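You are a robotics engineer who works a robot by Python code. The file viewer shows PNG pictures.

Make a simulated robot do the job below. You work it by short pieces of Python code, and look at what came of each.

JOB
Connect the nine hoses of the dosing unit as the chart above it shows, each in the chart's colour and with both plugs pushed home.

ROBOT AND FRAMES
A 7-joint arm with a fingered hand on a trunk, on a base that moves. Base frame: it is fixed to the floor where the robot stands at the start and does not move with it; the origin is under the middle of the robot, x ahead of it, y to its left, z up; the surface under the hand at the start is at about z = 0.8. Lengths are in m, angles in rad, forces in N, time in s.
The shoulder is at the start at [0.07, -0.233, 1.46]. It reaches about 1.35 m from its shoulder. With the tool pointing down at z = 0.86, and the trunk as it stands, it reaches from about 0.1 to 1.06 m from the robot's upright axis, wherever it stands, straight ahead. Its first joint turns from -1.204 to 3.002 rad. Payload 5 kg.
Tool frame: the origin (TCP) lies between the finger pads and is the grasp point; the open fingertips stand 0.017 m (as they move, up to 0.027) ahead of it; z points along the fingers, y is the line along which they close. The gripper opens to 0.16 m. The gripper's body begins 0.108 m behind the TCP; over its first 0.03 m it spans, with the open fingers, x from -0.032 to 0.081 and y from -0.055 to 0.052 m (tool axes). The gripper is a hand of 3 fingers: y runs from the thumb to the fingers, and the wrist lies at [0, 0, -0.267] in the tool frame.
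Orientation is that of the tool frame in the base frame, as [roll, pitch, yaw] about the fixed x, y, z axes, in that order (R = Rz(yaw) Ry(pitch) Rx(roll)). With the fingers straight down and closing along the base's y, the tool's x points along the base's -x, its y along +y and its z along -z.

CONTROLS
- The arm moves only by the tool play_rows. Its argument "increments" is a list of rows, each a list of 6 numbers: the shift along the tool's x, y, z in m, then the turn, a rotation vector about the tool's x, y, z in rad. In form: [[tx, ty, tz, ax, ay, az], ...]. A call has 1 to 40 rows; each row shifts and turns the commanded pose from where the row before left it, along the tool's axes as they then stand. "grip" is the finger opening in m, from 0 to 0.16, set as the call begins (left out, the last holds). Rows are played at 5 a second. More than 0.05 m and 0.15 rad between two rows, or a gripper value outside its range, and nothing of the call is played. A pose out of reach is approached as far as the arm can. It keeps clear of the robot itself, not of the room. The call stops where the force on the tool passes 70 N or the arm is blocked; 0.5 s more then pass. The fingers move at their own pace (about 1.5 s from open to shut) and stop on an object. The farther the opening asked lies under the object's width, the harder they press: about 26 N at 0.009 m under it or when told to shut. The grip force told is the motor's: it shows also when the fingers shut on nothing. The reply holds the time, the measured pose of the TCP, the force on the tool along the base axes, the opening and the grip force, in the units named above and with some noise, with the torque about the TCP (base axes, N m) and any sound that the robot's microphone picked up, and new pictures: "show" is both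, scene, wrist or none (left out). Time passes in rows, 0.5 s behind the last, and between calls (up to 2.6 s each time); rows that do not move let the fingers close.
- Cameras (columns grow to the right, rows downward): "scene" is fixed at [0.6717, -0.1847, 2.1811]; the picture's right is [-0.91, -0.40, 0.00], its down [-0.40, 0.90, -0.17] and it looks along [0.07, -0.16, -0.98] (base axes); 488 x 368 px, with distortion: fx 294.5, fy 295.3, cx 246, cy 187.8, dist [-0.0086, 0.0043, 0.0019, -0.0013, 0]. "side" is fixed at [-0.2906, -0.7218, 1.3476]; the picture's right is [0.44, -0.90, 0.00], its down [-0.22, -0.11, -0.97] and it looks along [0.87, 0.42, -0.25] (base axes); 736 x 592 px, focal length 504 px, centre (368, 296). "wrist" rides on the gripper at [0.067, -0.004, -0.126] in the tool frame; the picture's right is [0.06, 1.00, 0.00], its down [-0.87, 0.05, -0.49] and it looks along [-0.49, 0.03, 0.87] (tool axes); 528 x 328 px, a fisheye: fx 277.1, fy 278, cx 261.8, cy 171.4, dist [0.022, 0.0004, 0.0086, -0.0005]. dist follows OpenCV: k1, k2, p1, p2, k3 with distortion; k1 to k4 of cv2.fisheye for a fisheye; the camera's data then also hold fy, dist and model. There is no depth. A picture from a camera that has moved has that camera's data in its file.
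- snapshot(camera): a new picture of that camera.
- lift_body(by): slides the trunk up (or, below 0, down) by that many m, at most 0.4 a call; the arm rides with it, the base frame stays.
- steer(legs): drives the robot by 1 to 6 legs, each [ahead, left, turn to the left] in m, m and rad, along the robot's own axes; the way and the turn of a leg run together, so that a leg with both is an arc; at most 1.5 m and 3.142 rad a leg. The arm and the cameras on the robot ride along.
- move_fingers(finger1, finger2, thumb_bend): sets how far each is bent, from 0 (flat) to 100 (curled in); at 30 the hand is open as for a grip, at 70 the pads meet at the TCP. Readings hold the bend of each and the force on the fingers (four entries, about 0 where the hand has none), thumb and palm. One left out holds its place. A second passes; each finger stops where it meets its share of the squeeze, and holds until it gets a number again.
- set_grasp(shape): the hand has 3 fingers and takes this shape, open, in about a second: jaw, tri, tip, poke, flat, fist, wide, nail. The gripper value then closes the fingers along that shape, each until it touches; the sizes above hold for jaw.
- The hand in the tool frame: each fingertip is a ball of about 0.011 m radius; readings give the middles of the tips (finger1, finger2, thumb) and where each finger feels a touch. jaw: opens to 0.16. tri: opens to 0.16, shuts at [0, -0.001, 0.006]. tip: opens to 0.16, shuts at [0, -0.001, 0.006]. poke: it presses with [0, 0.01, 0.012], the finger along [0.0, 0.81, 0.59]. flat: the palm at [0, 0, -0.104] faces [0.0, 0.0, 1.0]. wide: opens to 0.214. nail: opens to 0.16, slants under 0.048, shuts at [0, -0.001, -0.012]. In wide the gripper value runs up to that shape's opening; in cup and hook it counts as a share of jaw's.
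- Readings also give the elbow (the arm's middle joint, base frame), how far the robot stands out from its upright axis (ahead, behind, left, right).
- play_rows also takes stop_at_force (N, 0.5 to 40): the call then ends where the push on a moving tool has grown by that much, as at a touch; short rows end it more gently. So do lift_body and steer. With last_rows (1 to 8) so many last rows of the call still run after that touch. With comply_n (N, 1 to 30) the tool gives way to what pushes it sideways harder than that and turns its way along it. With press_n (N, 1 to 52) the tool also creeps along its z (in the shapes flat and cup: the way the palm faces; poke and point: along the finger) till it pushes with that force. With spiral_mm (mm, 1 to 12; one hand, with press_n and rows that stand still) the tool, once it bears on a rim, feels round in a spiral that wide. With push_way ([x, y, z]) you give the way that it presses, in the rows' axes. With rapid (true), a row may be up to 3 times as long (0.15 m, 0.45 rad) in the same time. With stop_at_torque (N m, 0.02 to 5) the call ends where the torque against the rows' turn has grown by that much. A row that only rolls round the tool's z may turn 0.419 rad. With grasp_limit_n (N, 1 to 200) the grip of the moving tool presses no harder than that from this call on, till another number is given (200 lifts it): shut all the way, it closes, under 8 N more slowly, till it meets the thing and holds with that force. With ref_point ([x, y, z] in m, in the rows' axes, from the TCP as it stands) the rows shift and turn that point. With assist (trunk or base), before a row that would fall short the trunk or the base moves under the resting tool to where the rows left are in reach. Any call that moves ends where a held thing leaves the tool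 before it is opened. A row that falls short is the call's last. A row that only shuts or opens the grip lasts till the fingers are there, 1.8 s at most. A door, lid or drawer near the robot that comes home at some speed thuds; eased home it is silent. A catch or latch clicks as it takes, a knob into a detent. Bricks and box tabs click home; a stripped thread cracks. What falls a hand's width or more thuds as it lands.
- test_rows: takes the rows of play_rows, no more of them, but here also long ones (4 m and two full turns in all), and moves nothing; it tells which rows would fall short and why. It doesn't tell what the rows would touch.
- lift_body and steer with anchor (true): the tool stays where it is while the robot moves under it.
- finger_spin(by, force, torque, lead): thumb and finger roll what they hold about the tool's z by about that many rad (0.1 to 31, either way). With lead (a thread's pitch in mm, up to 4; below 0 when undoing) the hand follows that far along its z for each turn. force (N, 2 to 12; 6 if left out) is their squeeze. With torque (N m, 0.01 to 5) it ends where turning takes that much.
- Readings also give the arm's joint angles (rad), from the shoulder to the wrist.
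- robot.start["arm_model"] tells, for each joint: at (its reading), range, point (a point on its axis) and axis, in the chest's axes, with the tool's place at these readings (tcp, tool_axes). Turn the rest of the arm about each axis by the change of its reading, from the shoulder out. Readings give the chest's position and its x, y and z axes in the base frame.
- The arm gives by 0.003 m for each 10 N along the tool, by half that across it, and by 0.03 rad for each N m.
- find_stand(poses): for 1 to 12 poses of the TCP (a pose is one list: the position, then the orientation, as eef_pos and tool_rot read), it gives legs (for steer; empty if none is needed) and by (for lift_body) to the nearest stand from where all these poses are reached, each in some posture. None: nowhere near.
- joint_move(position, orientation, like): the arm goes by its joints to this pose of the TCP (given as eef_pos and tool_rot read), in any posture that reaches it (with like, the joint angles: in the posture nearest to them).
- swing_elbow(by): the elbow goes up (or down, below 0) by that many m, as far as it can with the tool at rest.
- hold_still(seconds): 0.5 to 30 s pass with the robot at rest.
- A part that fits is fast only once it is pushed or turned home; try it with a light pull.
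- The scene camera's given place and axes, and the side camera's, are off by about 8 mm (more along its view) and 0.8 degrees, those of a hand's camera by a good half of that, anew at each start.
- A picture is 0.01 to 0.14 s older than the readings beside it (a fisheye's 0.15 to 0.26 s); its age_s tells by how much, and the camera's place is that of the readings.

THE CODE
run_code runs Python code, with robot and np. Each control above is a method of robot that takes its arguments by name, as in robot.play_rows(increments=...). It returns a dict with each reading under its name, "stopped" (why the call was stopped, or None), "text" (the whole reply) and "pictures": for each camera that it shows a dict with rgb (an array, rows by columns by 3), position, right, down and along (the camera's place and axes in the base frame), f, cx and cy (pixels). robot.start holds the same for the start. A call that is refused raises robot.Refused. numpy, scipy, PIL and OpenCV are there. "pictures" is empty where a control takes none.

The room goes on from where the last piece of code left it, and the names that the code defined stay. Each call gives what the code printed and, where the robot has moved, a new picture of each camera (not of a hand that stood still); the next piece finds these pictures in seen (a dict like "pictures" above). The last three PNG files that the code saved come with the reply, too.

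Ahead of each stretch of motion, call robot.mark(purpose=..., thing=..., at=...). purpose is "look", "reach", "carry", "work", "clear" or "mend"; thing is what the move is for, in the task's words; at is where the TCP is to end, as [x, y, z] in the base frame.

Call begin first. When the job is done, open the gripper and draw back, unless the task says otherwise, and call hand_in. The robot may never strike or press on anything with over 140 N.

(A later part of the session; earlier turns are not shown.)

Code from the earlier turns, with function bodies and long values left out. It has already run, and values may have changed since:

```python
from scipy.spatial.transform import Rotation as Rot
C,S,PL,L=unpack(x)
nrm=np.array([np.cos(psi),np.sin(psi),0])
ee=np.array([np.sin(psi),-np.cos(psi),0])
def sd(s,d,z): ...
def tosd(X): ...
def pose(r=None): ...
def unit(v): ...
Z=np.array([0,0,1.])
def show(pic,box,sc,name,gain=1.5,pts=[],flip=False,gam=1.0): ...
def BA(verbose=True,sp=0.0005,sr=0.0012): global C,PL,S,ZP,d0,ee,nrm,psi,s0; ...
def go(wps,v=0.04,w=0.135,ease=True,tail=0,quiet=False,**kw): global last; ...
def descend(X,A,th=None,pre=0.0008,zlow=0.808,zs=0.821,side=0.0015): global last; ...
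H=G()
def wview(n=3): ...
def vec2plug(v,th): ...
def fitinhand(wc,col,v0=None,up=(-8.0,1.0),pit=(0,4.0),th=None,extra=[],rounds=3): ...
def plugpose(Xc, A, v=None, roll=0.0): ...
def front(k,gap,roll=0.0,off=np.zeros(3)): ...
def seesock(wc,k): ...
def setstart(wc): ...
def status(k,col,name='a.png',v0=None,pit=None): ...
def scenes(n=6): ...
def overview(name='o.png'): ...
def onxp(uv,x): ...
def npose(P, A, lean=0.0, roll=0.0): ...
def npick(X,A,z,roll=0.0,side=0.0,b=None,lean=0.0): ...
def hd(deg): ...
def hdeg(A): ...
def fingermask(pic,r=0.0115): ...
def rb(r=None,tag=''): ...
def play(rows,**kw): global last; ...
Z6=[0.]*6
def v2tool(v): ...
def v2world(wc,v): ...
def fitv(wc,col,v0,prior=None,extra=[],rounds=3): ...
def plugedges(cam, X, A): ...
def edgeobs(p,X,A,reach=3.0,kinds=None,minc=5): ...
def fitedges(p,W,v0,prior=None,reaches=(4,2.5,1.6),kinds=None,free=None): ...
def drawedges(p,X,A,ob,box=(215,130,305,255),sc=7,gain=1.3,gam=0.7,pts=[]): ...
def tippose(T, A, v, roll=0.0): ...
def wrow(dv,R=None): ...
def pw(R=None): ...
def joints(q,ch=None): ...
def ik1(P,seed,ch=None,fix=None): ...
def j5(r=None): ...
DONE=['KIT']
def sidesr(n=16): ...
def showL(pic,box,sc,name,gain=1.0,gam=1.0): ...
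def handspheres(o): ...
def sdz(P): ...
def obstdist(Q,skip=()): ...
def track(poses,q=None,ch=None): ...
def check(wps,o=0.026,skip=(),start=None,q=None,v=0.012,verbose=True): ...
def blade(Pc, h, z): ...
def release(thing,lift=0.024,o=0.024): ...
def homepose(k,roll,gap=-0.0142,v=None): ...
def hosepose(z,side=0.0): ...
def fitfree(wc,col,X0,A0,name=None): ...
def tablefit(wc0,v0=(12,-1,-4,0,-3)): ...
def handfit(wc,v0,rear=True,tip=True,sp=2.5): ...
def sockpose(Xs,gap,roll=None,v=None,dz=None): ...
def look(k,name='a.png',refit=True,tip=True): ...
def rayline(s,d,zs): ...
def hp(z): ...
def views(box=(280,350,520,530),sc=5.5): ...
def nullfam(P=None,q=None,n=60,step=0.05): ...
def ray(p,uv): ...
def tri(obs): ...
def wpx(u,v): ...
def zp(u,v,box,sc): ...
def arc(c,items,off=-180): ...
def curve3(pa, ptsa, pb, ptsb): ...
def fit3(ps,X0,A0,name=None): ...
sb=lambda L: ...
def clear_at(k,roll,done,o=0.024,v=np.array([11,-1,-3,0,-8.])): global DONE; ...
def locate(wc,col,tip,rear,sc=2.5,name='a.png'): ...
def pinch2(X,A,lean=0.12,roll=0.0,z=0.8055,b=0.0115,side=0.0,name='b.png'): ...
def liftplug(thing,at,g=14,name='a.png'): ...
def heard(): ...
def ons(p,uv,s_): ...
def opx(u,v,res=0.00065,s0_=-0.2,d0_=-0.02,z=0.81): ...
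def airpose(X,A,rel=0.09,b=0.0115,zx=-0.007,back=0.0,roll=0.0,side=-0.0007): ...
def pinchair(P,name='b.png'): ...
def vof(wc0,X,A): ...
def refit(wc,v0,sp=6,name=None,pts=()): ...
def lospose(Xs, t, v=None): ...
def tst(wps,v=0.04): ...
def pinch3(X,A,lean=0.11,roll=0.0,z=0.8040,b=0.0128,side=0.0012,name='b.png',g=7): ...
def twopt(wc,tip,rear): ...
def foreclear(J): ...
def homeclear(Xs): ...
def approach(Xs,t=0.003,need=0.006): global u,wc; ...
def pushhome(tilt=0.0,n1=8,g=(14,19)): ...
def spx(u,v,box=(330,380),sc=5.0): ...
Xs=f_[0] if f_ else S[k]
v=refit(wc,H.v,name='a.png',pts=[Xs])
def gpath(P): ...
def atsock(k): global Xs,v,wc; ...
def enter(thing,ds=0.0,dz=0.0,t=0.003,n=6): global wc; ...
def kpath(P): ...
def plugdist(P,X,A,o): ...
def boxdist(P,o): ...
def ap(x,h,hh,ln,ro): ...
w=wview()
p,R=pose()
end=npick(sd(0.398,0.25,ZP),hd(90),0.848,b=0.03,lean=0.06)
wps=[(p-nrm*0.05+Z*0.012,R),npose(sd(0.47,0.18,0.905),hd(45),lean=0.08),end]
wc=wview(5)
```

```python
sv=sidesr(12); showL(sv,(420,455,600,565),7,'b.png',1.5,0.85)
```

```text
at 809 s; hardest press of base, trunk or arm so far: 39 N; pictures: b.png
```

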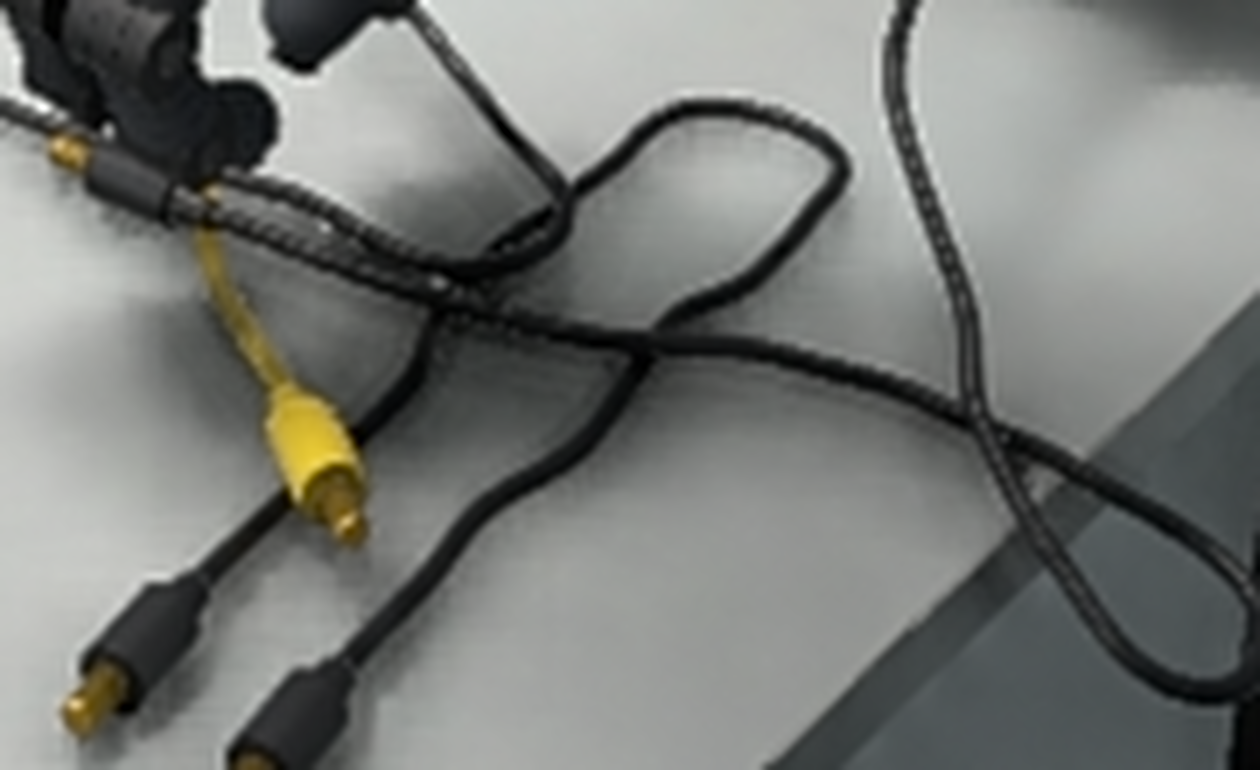

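```python
sp=lambda u_,v_:spx(u_,v_,(420,455),7)
kb=[sp(*p_) for p_ in [(60,148),(130,183),(205,212),(300,252),(400,287),(500,320),(600,338),(700,343),(800,360),(900,390)]]
print('Kb'); Q=curve3(sv,kb,wc,[wpx(*p_) for p_ in [(652,515),(652,450),(650,375),(640,300),(620,220),(590,140),(562,60),(540,5)]])
ka=[sp(*p_) for p_ in [(0,110),(50,125),(230,182),(320,208),(390,248),(450,268),(520,255),(565,215),(560,190),(480,100),(410,15)]]
print('Ka'); Q2=curve3(sv,ka,wc,[wpx(*p_) for p_ in [(572,380),(556,300),(553,210),(520,135),(440,107),(360,135)]])
```

```text
Kb
[0.3747 0.255  0.8091] 0.04
[0.3976 0.2537 0.8094] 0.08
[0.4216 0.2518 0.8118] 0.06
[0.4413 0.2483 0.8118] 0.22
[0.4603 0.2429 0.8115] 0.24
[0.4777 0.2355 0.8097] 0.17
[0.4951 0.2289 0.8091] 0.25
[0.5069 0.2242 0.8106] 0.04
Ka
[0.4173 0.2322 0.8088] 0.08
[0.4401 0.2286 0.8115] 0.13
[0.4619 0.2278 0.8112] 0.09
[0.4791 0.2208 0.8133] 0.09
[0.4855 0.2037 0.8148] 0.04
[0.4788 0.1817 0.8076] 0.1
at 809 s; hardest press of base, trunk or arm so far: 39 N; pictures: none, as the robot has not moved
```

```python
X,A=locate(wc,'K',(652,522),(653,375),name=None)
setstart(wc)
U=np.cross(Z,A); piv=X-A*0.19
def rotp(deg):
    Rz=Rot.from_rotvec(Z*np.radians(deg)).as_matrix(); return piv+Rz@(X-piv),Rz@A
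P0=npick(X,A,0.8135,b=0.008,side=0.002,lean=0.08,roll=-0.04)
Xn,An=rotp(16); P1=npick(Xn,An,0.8125,b=0.008,side=0.0055,lean=0.08,roll=-0.02)
print(tosd(Xn),hdeg(An))
robot.mark(purpose='mend',thing='second black hose, other plug',at=[float(v) for v in P1[0]])
r=go([P0],v=0.012,stop_at_force=3)
if not r['stopped']:
    go([P1],v=0.01,w=0.06,tail=3)
wc=wview(5); show(wc,(0,0,528,328),2.5,'a.png',1.3,gam=0.75)
```

```text
fit [0.3991 0.2535 0.8085] 92.3 pitch -1.2 vs area fit [-0.  -0.1  0. ] -0.4 res 0.25 66 in tool [-27.6   2.3  41.4]
[0.4085 0.3056 0.8085] 108.30261542450847
 t 810.9 tcp [0.407 0.255 0.814] F(s,in,z) [ 0.1 -0.6  0.6] ff [0.0, 0.0, 0.0] open 0.0244 tips [[15.3, 23.1, -12.8], [-15.3, 22.8, -11.4], [0.7, -23.8, -12.8]]
  > hardest press of base, trunk or arm so far: 39 N
  > stops so far: 1
 t 813.2 tcp [0.4168 0.308  0.8124] F(s,in,z) [-0.5 -0.1  0.2] ff [0.0, 0.0, 0.1] open 0.0245 tips [[15.3, 23.1, -12.8], [-15.3, 22.8, -11.4], [0.7, -23.8, -12.8]]
  > hardest press of base, trunk or arm so far: 39 N
  > stops so far: 1
at 813 s; hardest press of base, trunk or arm so far: 39 N; pictures: scene, wrist, side, a.png
```

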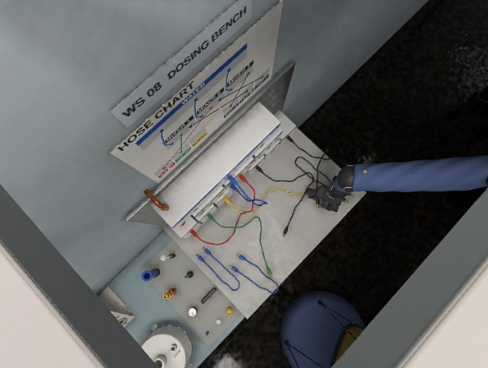

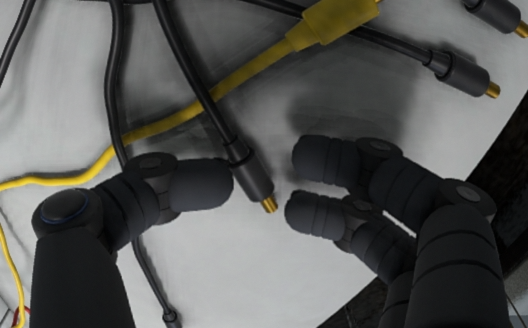

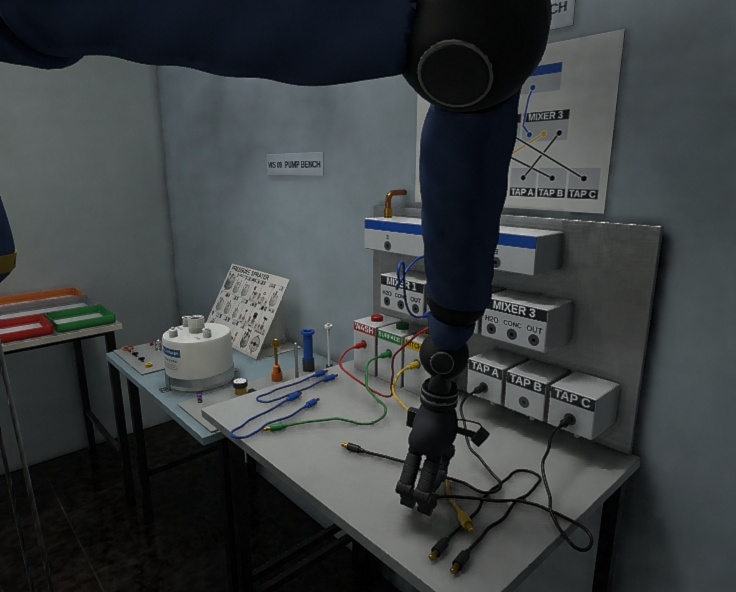

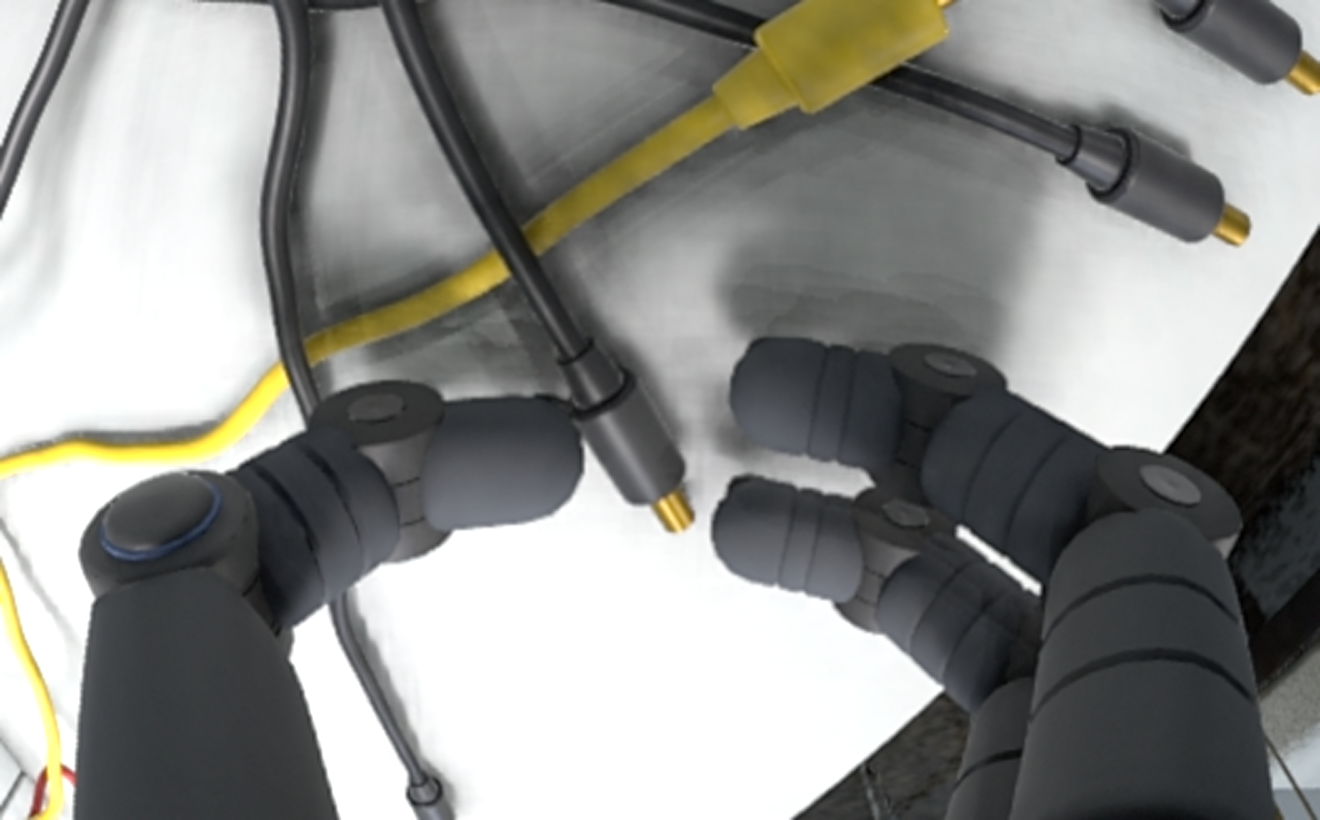

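```python
X,A=locate(wc,'K',(681,527),(574,352),name=None)
setstart(wc)
P=npick(X,A,0.813,b=0.0126,side=0.0012,lean=0.11,roll=-0.04)
robot.mark(purpose='reach',thing='second black hose, other plug',at=[float(v) for v in P[0]-Z*0.009])
go([P],v=0.01,w=0.12,tail=3)
wc=wview(); X,A=fitfree(wc,'K',X,A,'a.png')
```

```text
fit [0.4108 0.306  0.8085] 137.5 pitch -1.8 vs area fit [0.1 0.1 0. ] -0.4 res 0.14 61 in tool [-4.7 -3.9  4.8]
 t 815.4 tcp [0.4217 0.2958 0.8131] F(s,in,z) [-0.1  0.  -0.1] ff [0.0, 0.1, 0.0] open 0.0244 tips [[15.3, 23.1, -12.8], [-15.3, 22.8, -11.4], [0.7, -23.8, -12.8]]
  > hardest press of base, trunk or arm so far: 39 N
  > stops so far: 1
fit [0.4106 0.3043 0.8085] 132.7 pitch -1.5 vs area fit [ 0.  -0.3  0. ] -0.2 res 0.29 66 in tool [-11.2  -3.6   6.6]
at 815 s; hardest press of base, trunk or arm so far: 39 N; pictures: scene, wrist, side, a.png
```

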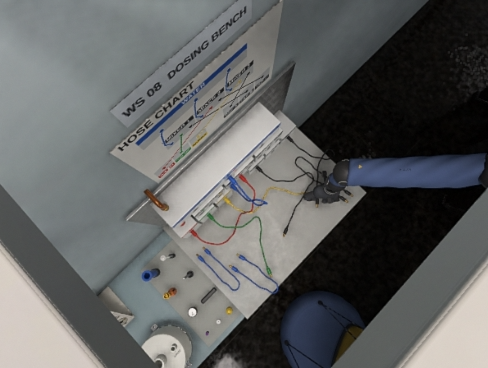

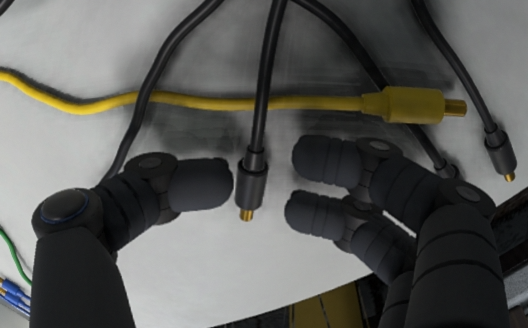

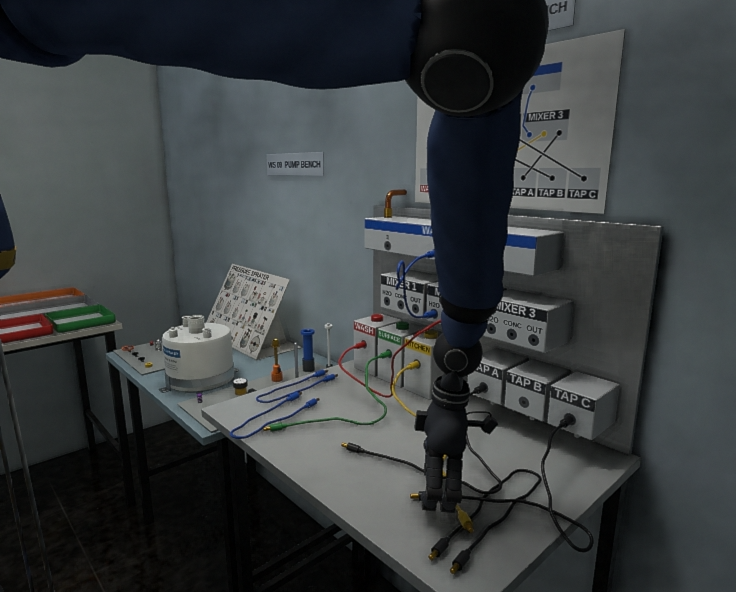

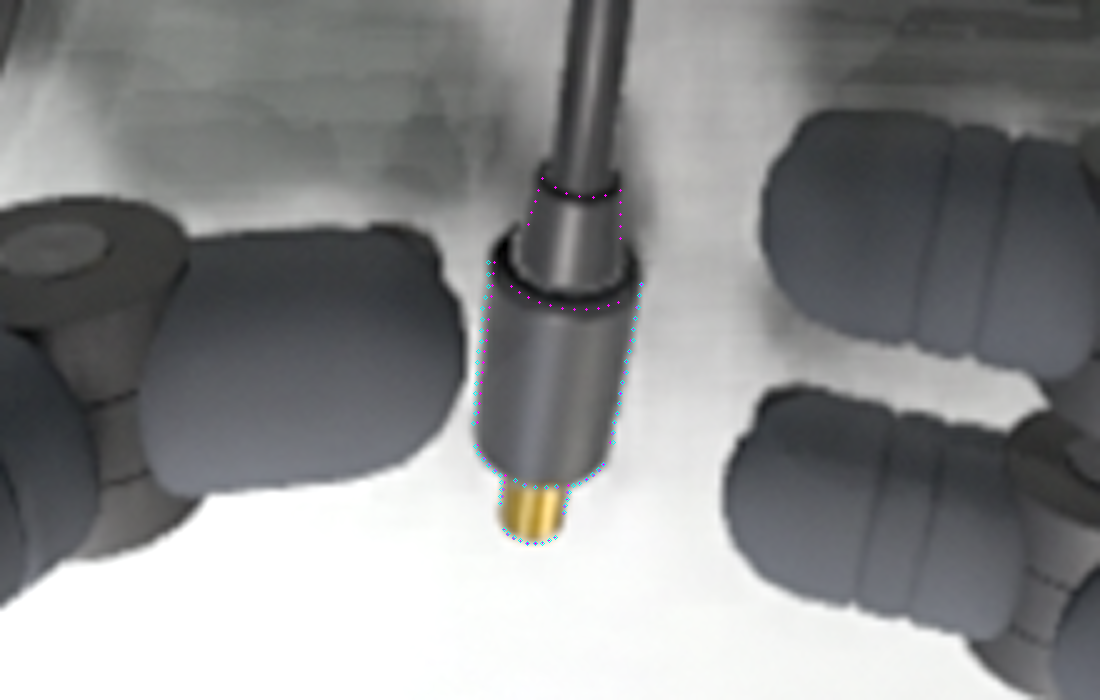

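```python
setstart(wc)
wc0=pinch3(X,A,lean=0.10,roll=-0.03,z=0.8043,b=0.0126)
```

```text
t 816.5 tcp [0.4204 0.2954 0.8038] F(s,in,z) [-0.7  0.4 -0.4] ff [0.0, 0.0, 0.0] open 0.0244 tips [[15.3, 23.1, -12.8], [-15.3, 22.8, -11.4], [0.7, -23.8, -12.8]]
  > hardest press of base, trunk or arm so far: 39 N
  > stops so far: 1
 t 818.6 tcp [0.4205 0.2954 0.8041] F(s,in,z) [0.  0.1 0.4] ff [1.0, 2.8, 5.6] open 0.0043 tips [[15.0, 6.8, -10.7], [-14.8, 15.7, -10.5], [0.2, -18.0, -13.1]]
  > touch: [[0.0095, -0.0002, -0.0089], [-0.0204, 0.0083, -0.0028], [-0.0031, -0.0091, -0.0076]]
  > hardest press of base, trunk or arm so far: 39 N
  > stops so far: 1
 t 819.3 tcp [0.4205 0.2954 0.804 ] F(s,in,z) [0.4 0.1 0.9] ff [1.3, 3.1, 6.6] open 0.0043 tips [[15.0, 6.8, -10.7], [-14.8, 15.7, -10.5], [0.2, -18.0, -13.1]]
  > touch: [[0.0099, 0.0005, -0.0089], [-0.0199, 0.0079, -0.0032], [-0.0031, -0.009, -0.0071]]
  > hardest press of base, trunk or arm so far: 39 N
  > stops so far: 1
on bench v [12.   0.2 -4.5  8.2 -6.1] world pitch -0.5 res 0.15 43
at 819 s; hardest press of base, trunk or arm so far: 39 N; pictures: scene, wrist, side, b.png
```

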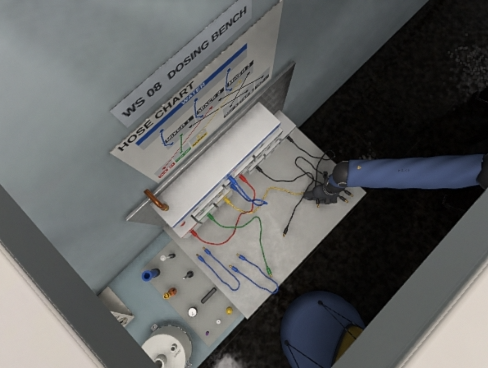

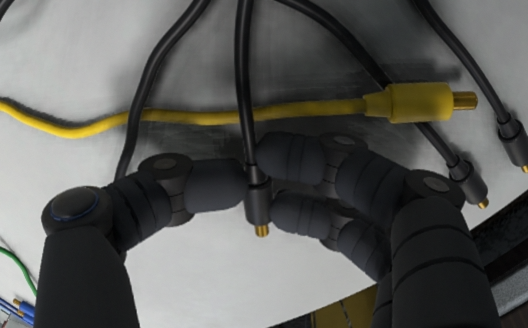

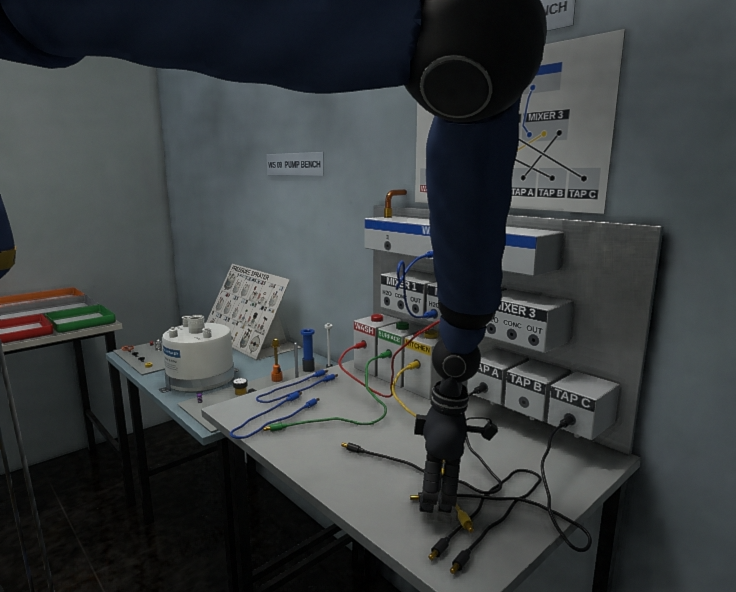

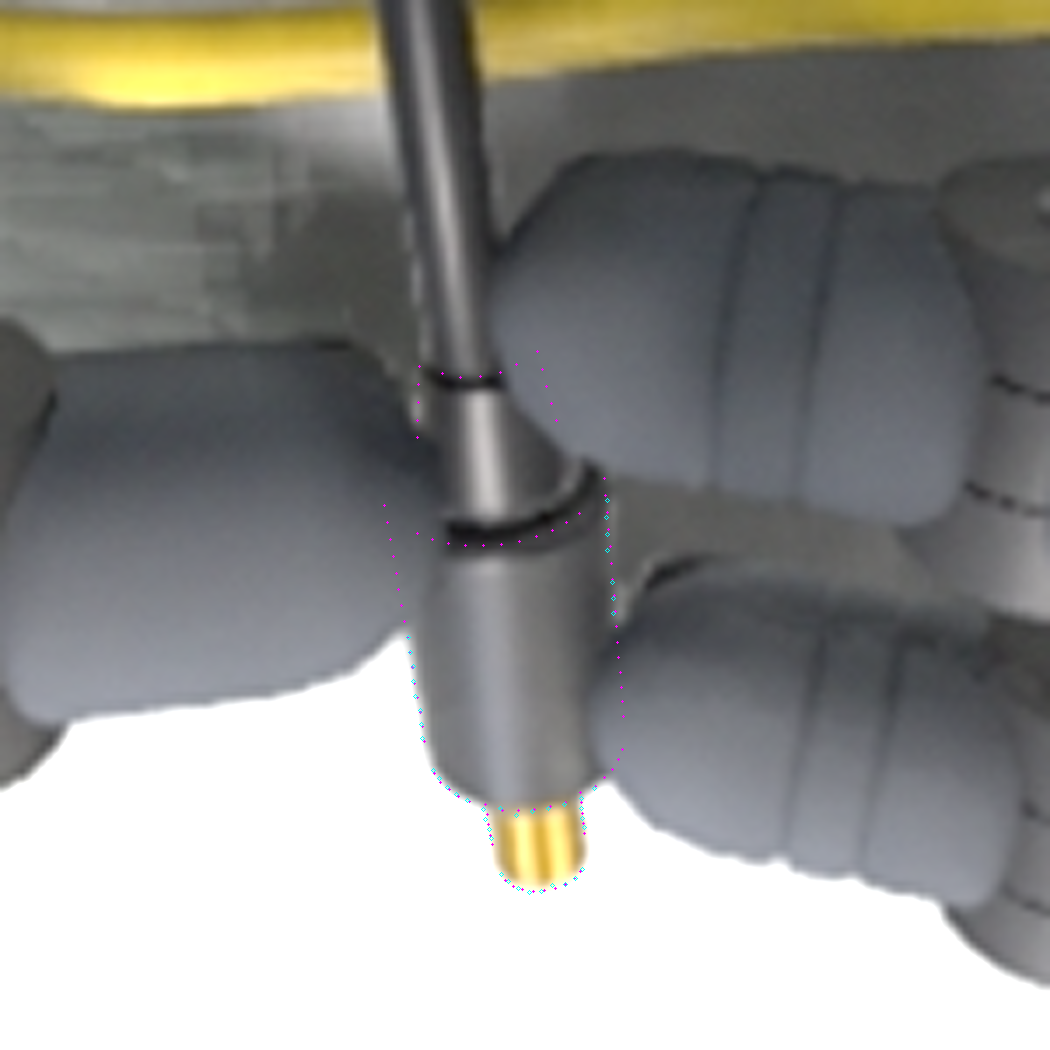

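```python
k='M2O'; H.roll=0.28; H.dz=0.0; H.v=np.array([12.0,0.2,-3.5,4.0,-5.0])
Pn=pose()
wps=[(Pn[0]+Z*0.03,Pn[1]),npose(sd(0.395,0.275,0.89),hd(110),lean=0.17),npose(sd(0.35,0.215,0.965),hd(65),lean=0.25,roll=0.1),npose(sd(0.30,0.125,1.01),hd(22),lean=0.22,roll=0.22),sockpose(S[k]-Z*0.003,0.025)]
print(tst(wps,0.03)); check(wps,o=0.016)
robot.mark(purpose='carry',thing='second black hose, other plug',at=[float(v) for v in sockpose(S[k],-0.0142)[0]])
go(wps,v=0.022,w=0.11,tail=3,grip=0.0,grasp_limit_n=12)
atsock(k)
```

```text
every row is in reach
33 steps; {'M2C': (10, 'frontf', 32), 'table': (15, 'rearf', 0)} q end [ 1.26  1.23 -1.51  1.49 -1.09  0.07  0.7 ] min margin j5 0.38 j5 [0.35  0.105 1.365]
 t 825.2 tcp [0.2565 0.0649 1.0197] F(s,in,z) [-0.2  0.  -0.6] ff [2.5, 5.6, 11.4] open 0.0013 tips [[15.0, 6.0, -11.5], [-14.3, 14.7, -11.9], [0.5, -16.7, -11.6]]
  > touch: [[0.0091, 0.001, -0.0077], [-0.0201, 0.0074, -0.0012], [-0.0026, -0.0083, -0.0038]]
  > hardest press of base, trunk or arm so far: 39 N
  > stops so far: 1
ring (array([-0.8,  0. , -2.3]), array([12.15, 69.  ,  0.04]))
refit [12.  -0.2 -3.5  4.9 -8.3] score 49.4 {0: (13, -0.05), 1: (6, 0.05), 2: (5, -0.09), 4: (8, 0.05), 5: (9, -0.02)}
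home clear 0.075 elbow [0.2301, -0.5601, 1.4777] q [1.292, 1.234, -1.545, 1.517, -1.079, 0.066, 0.717]
at 825 s; hardest press of base, trunk or arm so far: 39 N; pictures: scene, wrist, side, a.png
```

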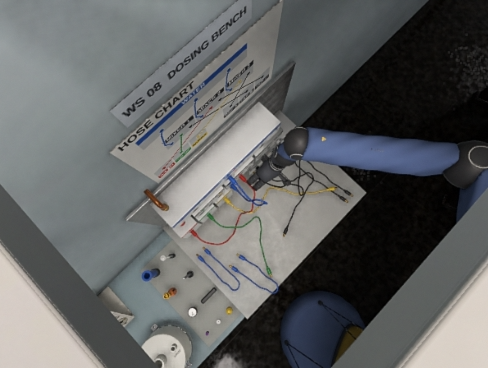

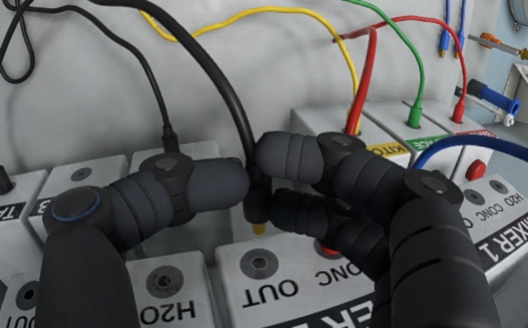

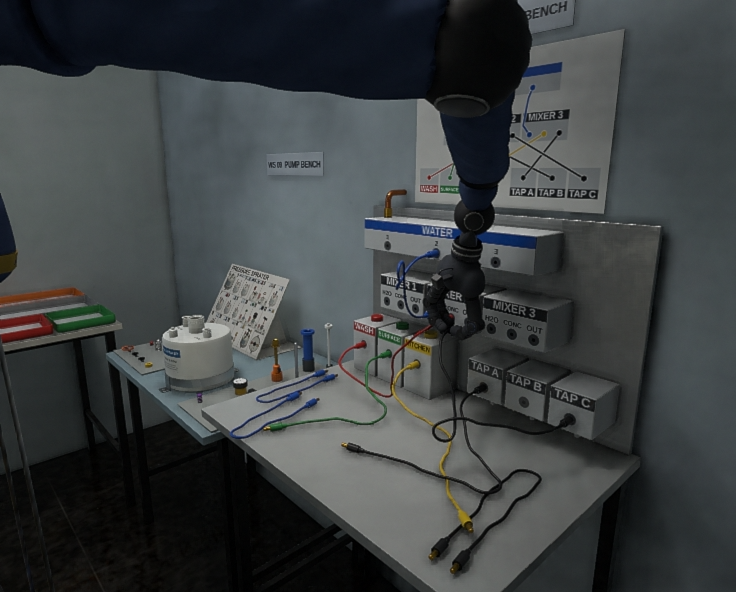

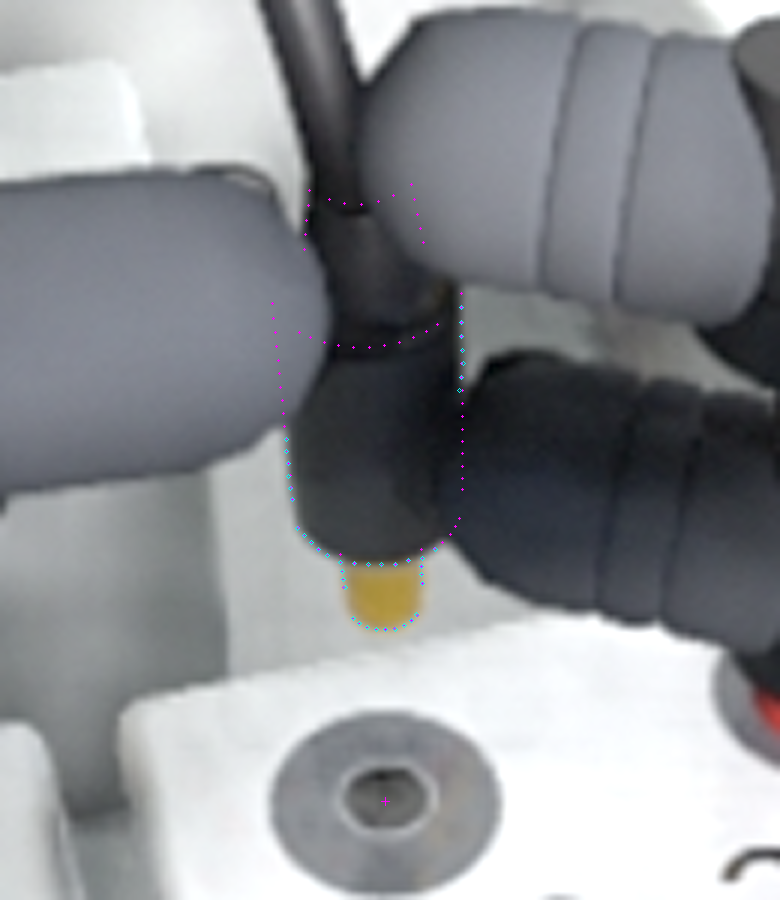

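```python
H.v=v.copy()
check([sockpose(Xs,0.0),sockpose(Xs,-0.0142)],o=0.014)
approach(Xs)
```

```text
4 steps; {'mixers': (-5, 'frontf', 3), 'water': (8, 'palm-135', 3), 'M2C': (6, 'rearf', 3)} q end [ 1.3   1.19 -1.54  1.42 -1.06  0.07  0.7 ] min margin j5 0.40 j5 [0.346 0.08  1.365]
forearm clearance at home 80 mm
 t 826.7 tcp [0.2578 0.0406 1.0221] F(s,in,z) [-0.  -4.2 -1. ] ff [3.4, 6.0, 13.3] open 0.0012 tips [[15.0, 6.0, -11.5], [-15.2, 13.8, -10.6], [0.5, -16.7, -11.6]]
  > touch: [[0.0087, 0.0005, -0.0082], [-0.0199, 0.0075, -0.0002], [-0.0026, -0.0088, -0.0047]]
  > hardest press of base, trunk or arm so far: 39 N
  > stops so far: 1
tip-ring [-1.1  1.8  2.5] dir [-0.  -0.1] home clear 0.08
at 827 s; hardest press of base, trunk or arm so far: 39 N; pictures: scene, wrist, side, a.png
```

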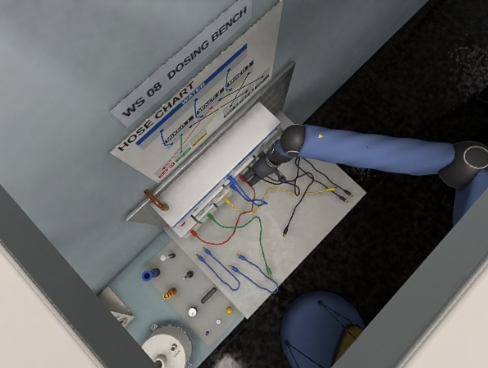

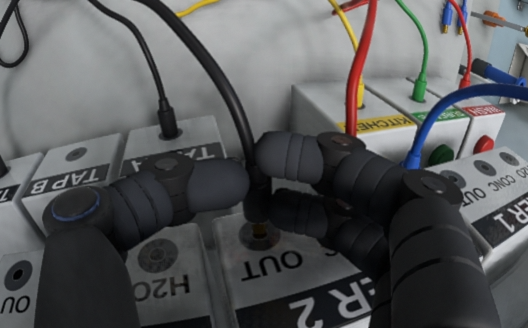

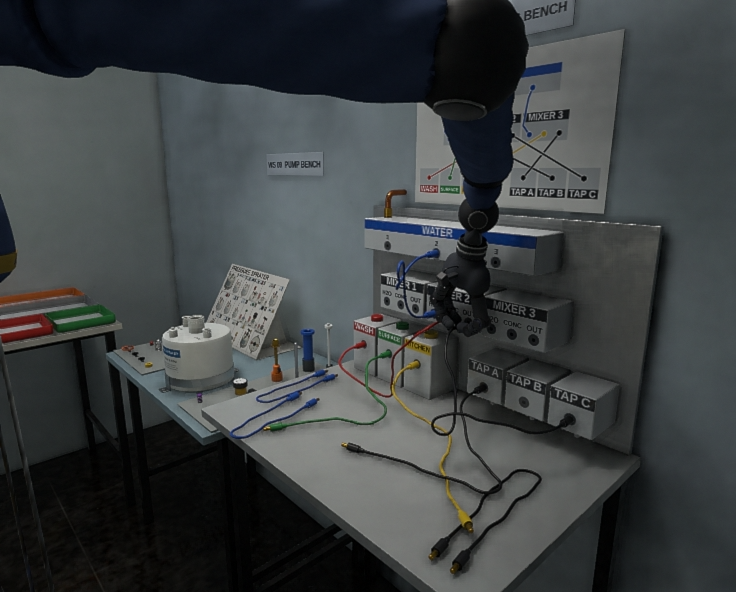

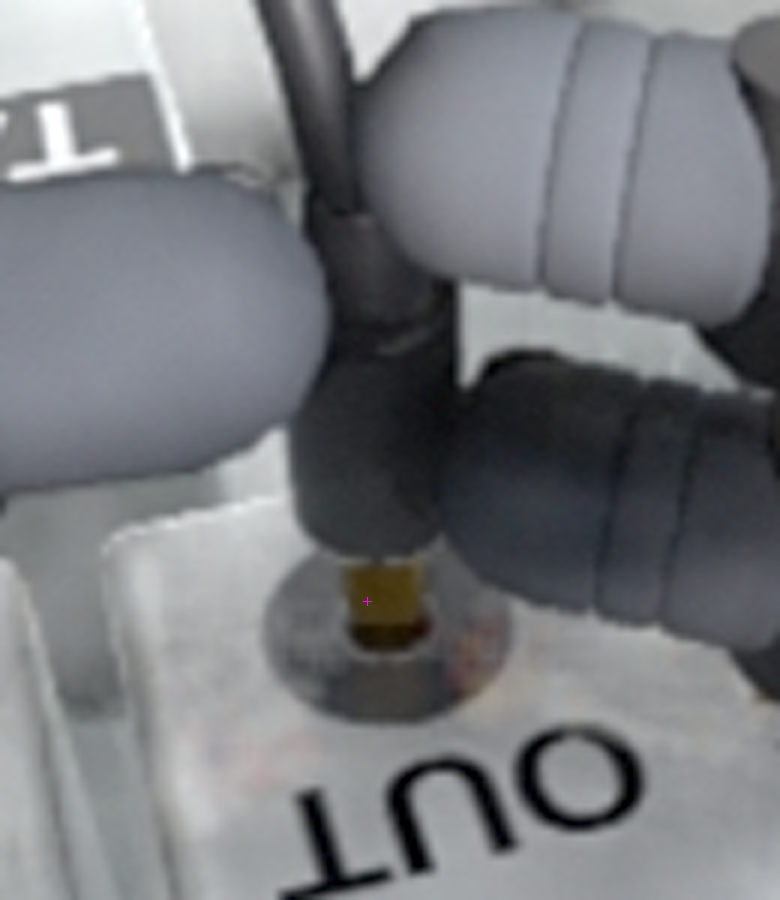

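```python
def tup():
    R=pose()[1]; t=-R[:,2]; t=t-nrm*(t@nrm); return unit(t)
play([wrow(-nrm*0.002),wrow(tup()*0.0037),Z6,Z6,Z6])
wc=wview(); show(wc,(195,130,325,280),6,'a.png',1.6,gam=0.7)
```

```text
t 827.9 tcp [0.258  0.0401 1.0266] F(s,in,z) [-0.2  0.4 -0.4] ff [3.5, 6.2, 13.6] open 0.001 tips [[15.0, 6.0, -11.5], [-15.2, 13.8, -10.6], [0.5, -16.7, -11.6]]
  > touch: [[0.0101, -0.001, -0.0081], [-0.021, 0.0068, -0.0008], [-0.0029, -0.0102, -0.0038]]
  > hardest press of base, trunk or arm so far: 39 N
  > stops so far: 1
at 828 s; hardest press of base, trunk or arm so far: 39 N; pictures: scene, wrist, side, a.png
```

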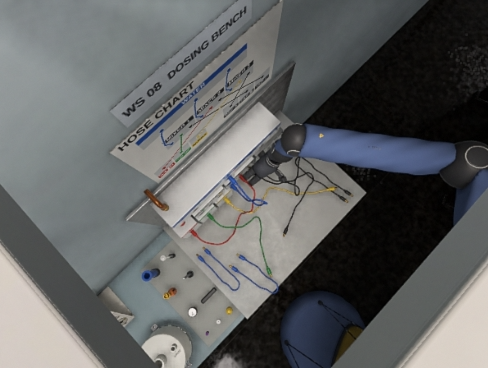

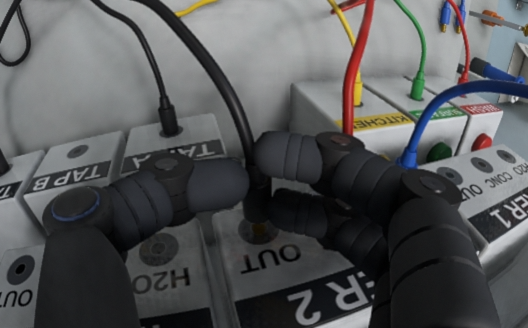

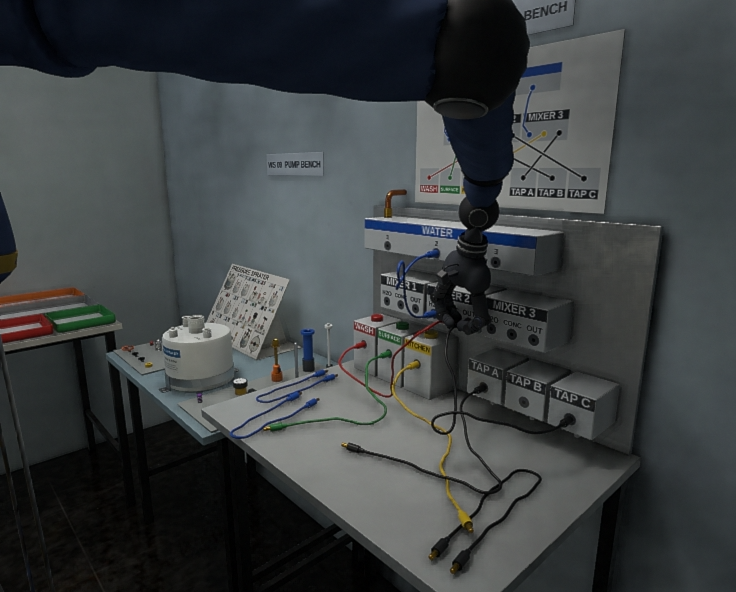

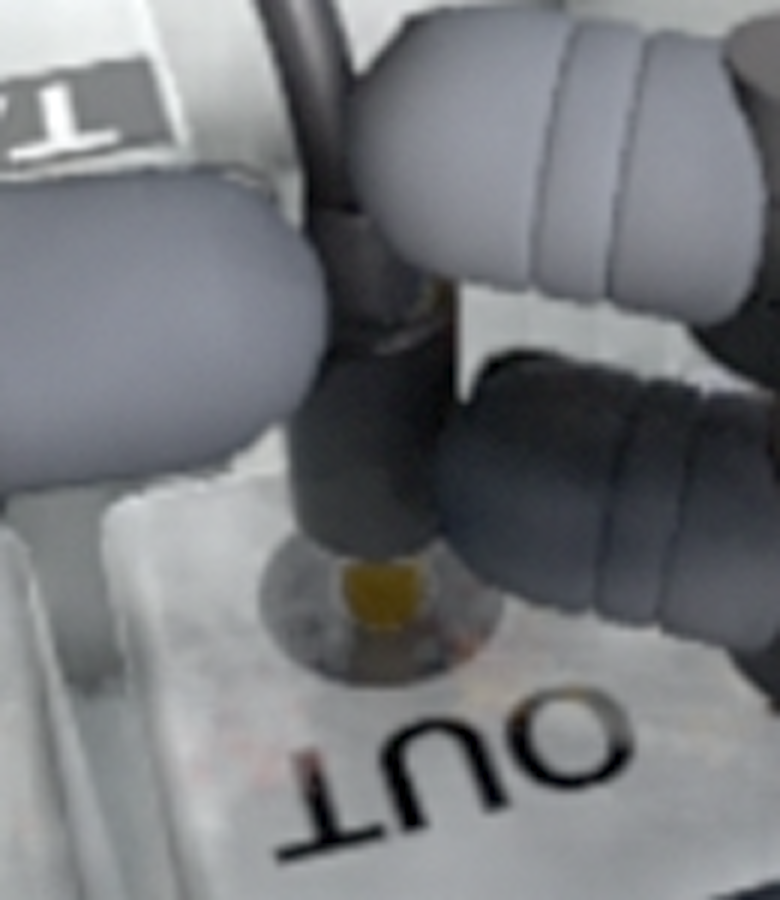

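```python
corr=-tup()*0.0012+ee*0.0004
robot.mark(purpose='work',thing='second black hose plug into MIXER 2 OUT',at=[float(x) for x in sockpose(Xs,-0.0142)[0]])
play([wrow(corr)]+[Z6]*6,press_n=4,push_way=pw())
wc=wview(); show(wc,(195,130,325,280),6,'a.png',1.6,gam=0.7)
```

```text
t 829.5 tcp [0.258  0.0365 1.0251] F(s,in,z) [ 0.2 -1.3 -0.3] ff [3.2, 6.6, 14.1] open 0.0009 tips [[15.5, 5.7, -9.6], [-15.2, 13.8, -10.6], [0.5, -16.7, -11.6]]
  > touch: [[0.0094, -0.0004, -0.0068], [-0.0205, 0.0067, -0.0014], [-0.0028, -0.0099, -0.0035]]
  > hardest press of base, trunk or arm so far: 39 N
  > stops so far: 1
at 830 s; hardest press of base, trunk or arm so far: 39 N; pictures: scene, wrist, side, a.png
```

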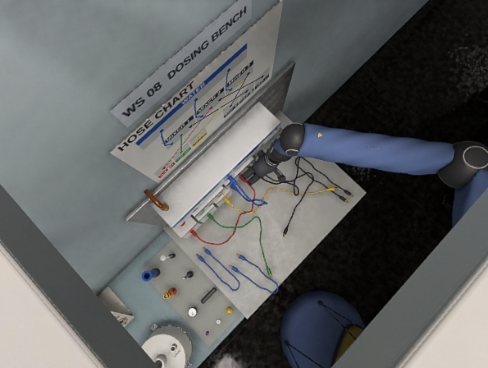

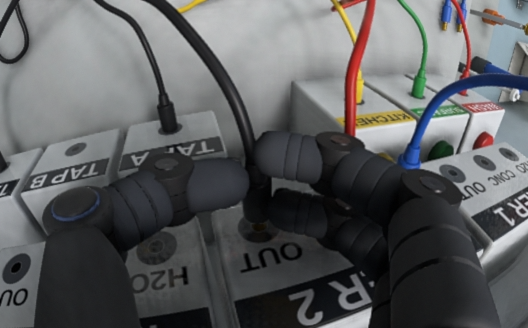

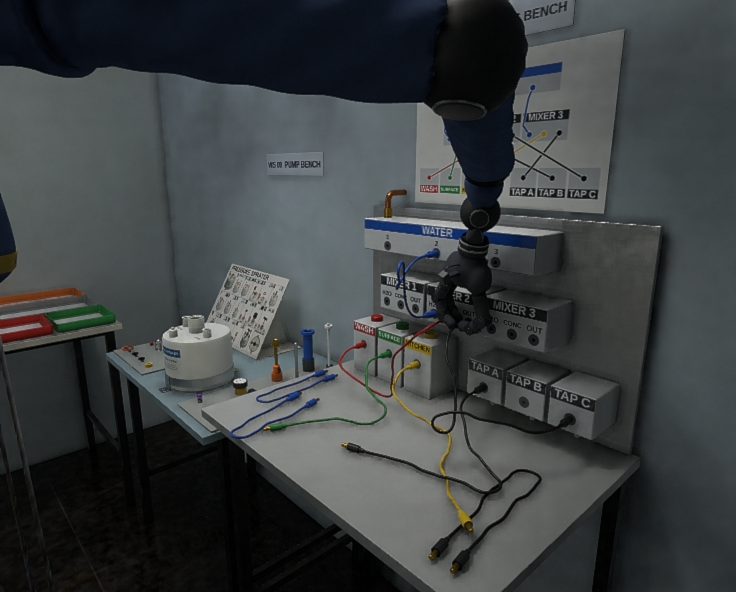

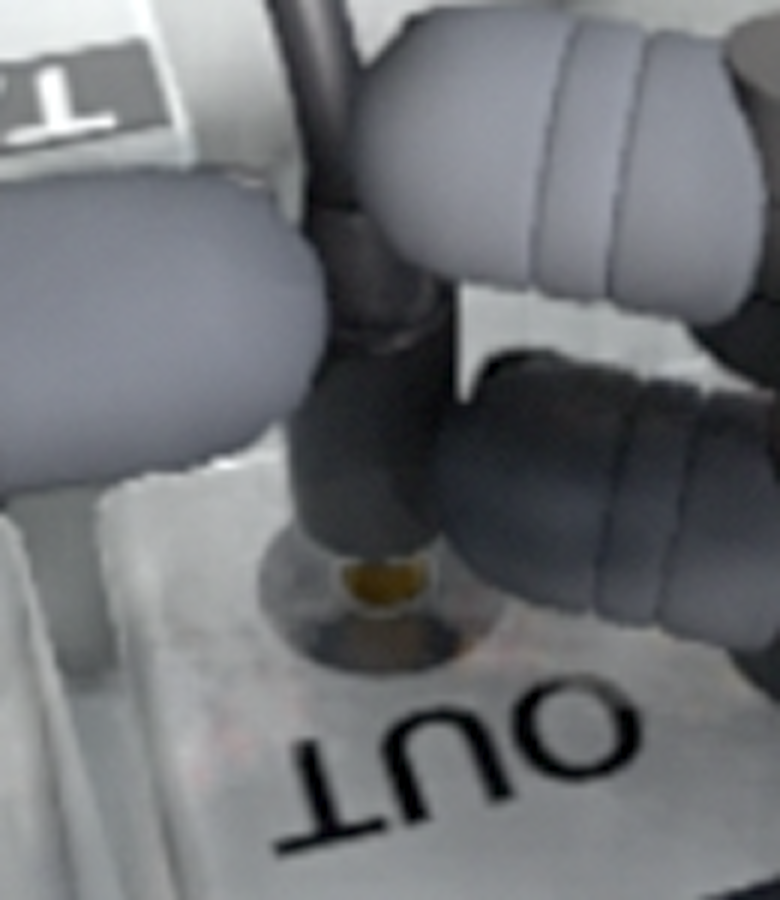

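```python
w=pushhome(tilt=0.02)
```

```text
t 831.3 tcp [0.2572 0.0311 1.0244] F(s,in,z) [ 0.1 -5.6 -1.4] ff [4.1, 7.3, 16.0] open 0.0008 tips [[14.7, 5.9, -11.1], [-15.2, 13.8, -10.6], [0.5, -16.7, -11.6]]
  > touch: [[0.0096, 0.0001, -0.008], [-0.0213, 0.007, -0.0011], [-0.0018, -0.0088, -0.0052]]
  > hardest press of base, trunk or arm so far: 39 N
  > stops so far: 1
 t 833.9 tcp [0.2574 0.0251 1.0234] F(s,in,z) [ -1.1 -12.1  -1.1] ff [6.3, 12.8, 21.1] open 0.0003 tips [[14.7, 5.9, -11.1], [-15.2, 13.8, -10.6], [0.5, -16.7, -11.6]]
  > touch: [[0.0095, -0.0003, -0.0077], [-0.0213, 0.0078, -0.0003], [-0.0024, -0.0087, -0.0052]]
  > heard: snap
  > hardest press of base, trunk or arm so far: 39 N
  > stops so far: 1
['heard: snap'] [0.347 0.087 1.367]
at 834 s; hardest press of base, trunk or arm so far: 39 N; pictures: scene, wrist, side, a.png
```

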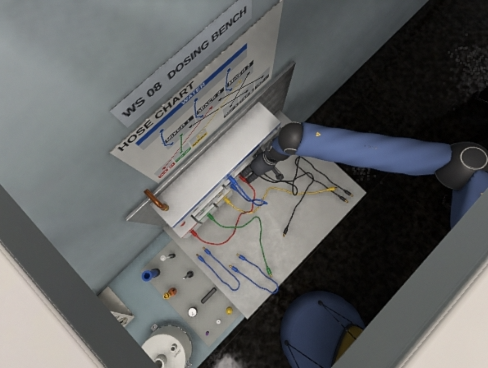

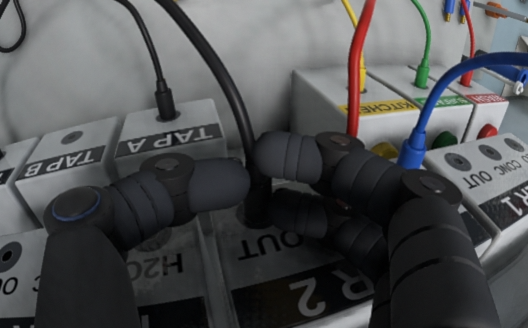

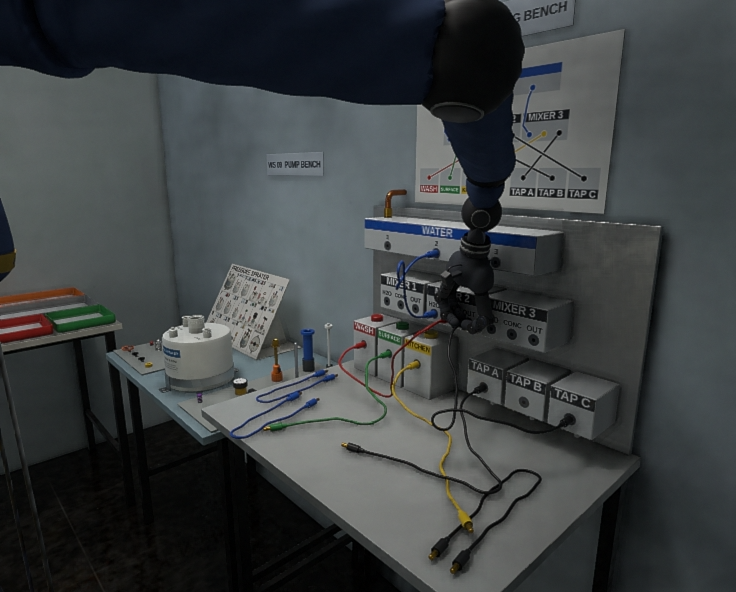

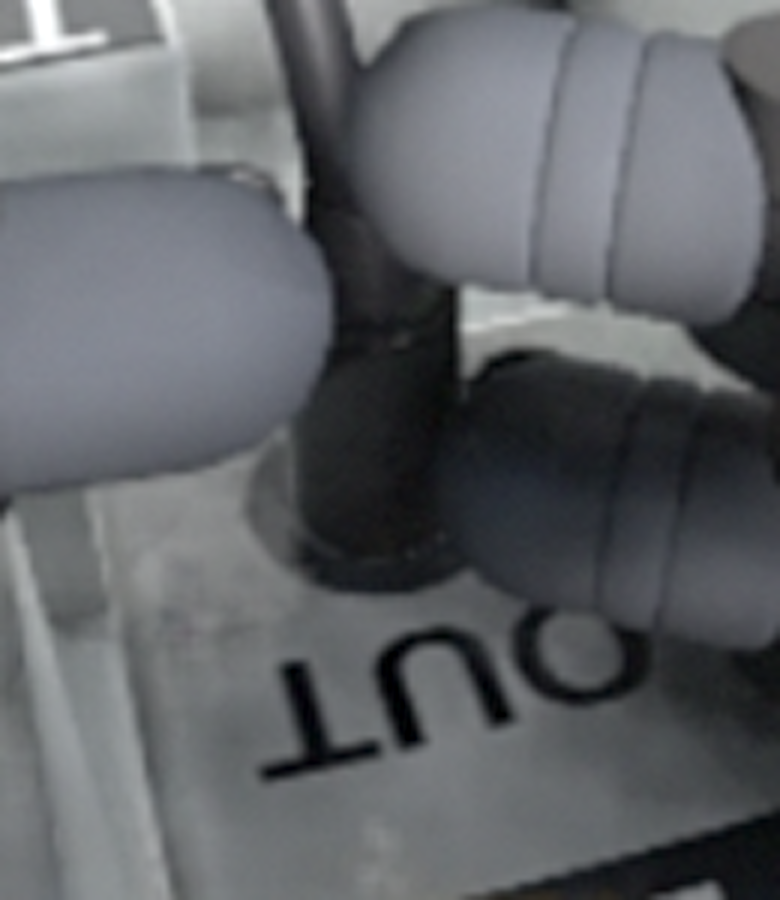

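```python
release('second black hose plug',o=0.02); DONE.append('M2O')
p,R=pose()
XK=sd(0.503,0.377,ZP); AK=hd(187)
end=npick(XK,AK,0.842,b=0.0128,lean=0.11,roll=0.1)
wps=[(p+ee*0.04-nrm*0.03+Z*0.008,R),npose(sd(0.37,0.15,1.03),hd(35),lean=0.12,roll=0.15),npose(sd(0.45,0.27,0.945),hd(110),lean=0.11,roll=0.1),end]
print(tst(wps)); check(wps,o=0.024)
robot.mark(purpose='reach',thing='third black hose plug',at=[float(v) for v in end[0]-Z*0.038])
go(wps,v=0.035,w=0.145,tail=3,grip=0.021)
wc=views((380,290,620,560),4.4)
```

```text
t 836.0 tcp [0.2643 0.0304 1.0482] F(s,in,z) [ 0.7 -0.9  0.9] ff [0.0, 0.1, 0.1] open 0.0212 tips [[15.0, 20.5, -11.2], [-14.6, 22.2, -11.3], [0.2, -22.2, -13.1]]
  > hardest press of base, trunk or arm so far: 39 N
  > stops so far: 1
every row is in reach
42 steps; {'mixers': (7, 'frontf', 0), 'water': (18, 'frontf', 0)} q end [ 1.12  1.49 -1.87  1.76 -0.98 -0.21 -2.64] min margin j5 0.25 j5 [0.477 0.318 1.198]
 t 842.2 tcp [0.5019 0.3643 0.8409] F(s,in,z) [-0.1 -0.3 -0.2] ff [0.1, 0.0, 0.0] open 0.0211 tips [[15.0, 20.5, -11.2], [-15.2, 21.9, -10.4], [0.2, -22.2, -13.1]]
  > hardest press of base, trunk or arm so far: 39 N
  > stops so far: 1
at 842 s; hardest press of base, trunk or arm so far: 39 N; pictures: scene, wrist, side, a.png, b.png, c.png
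```

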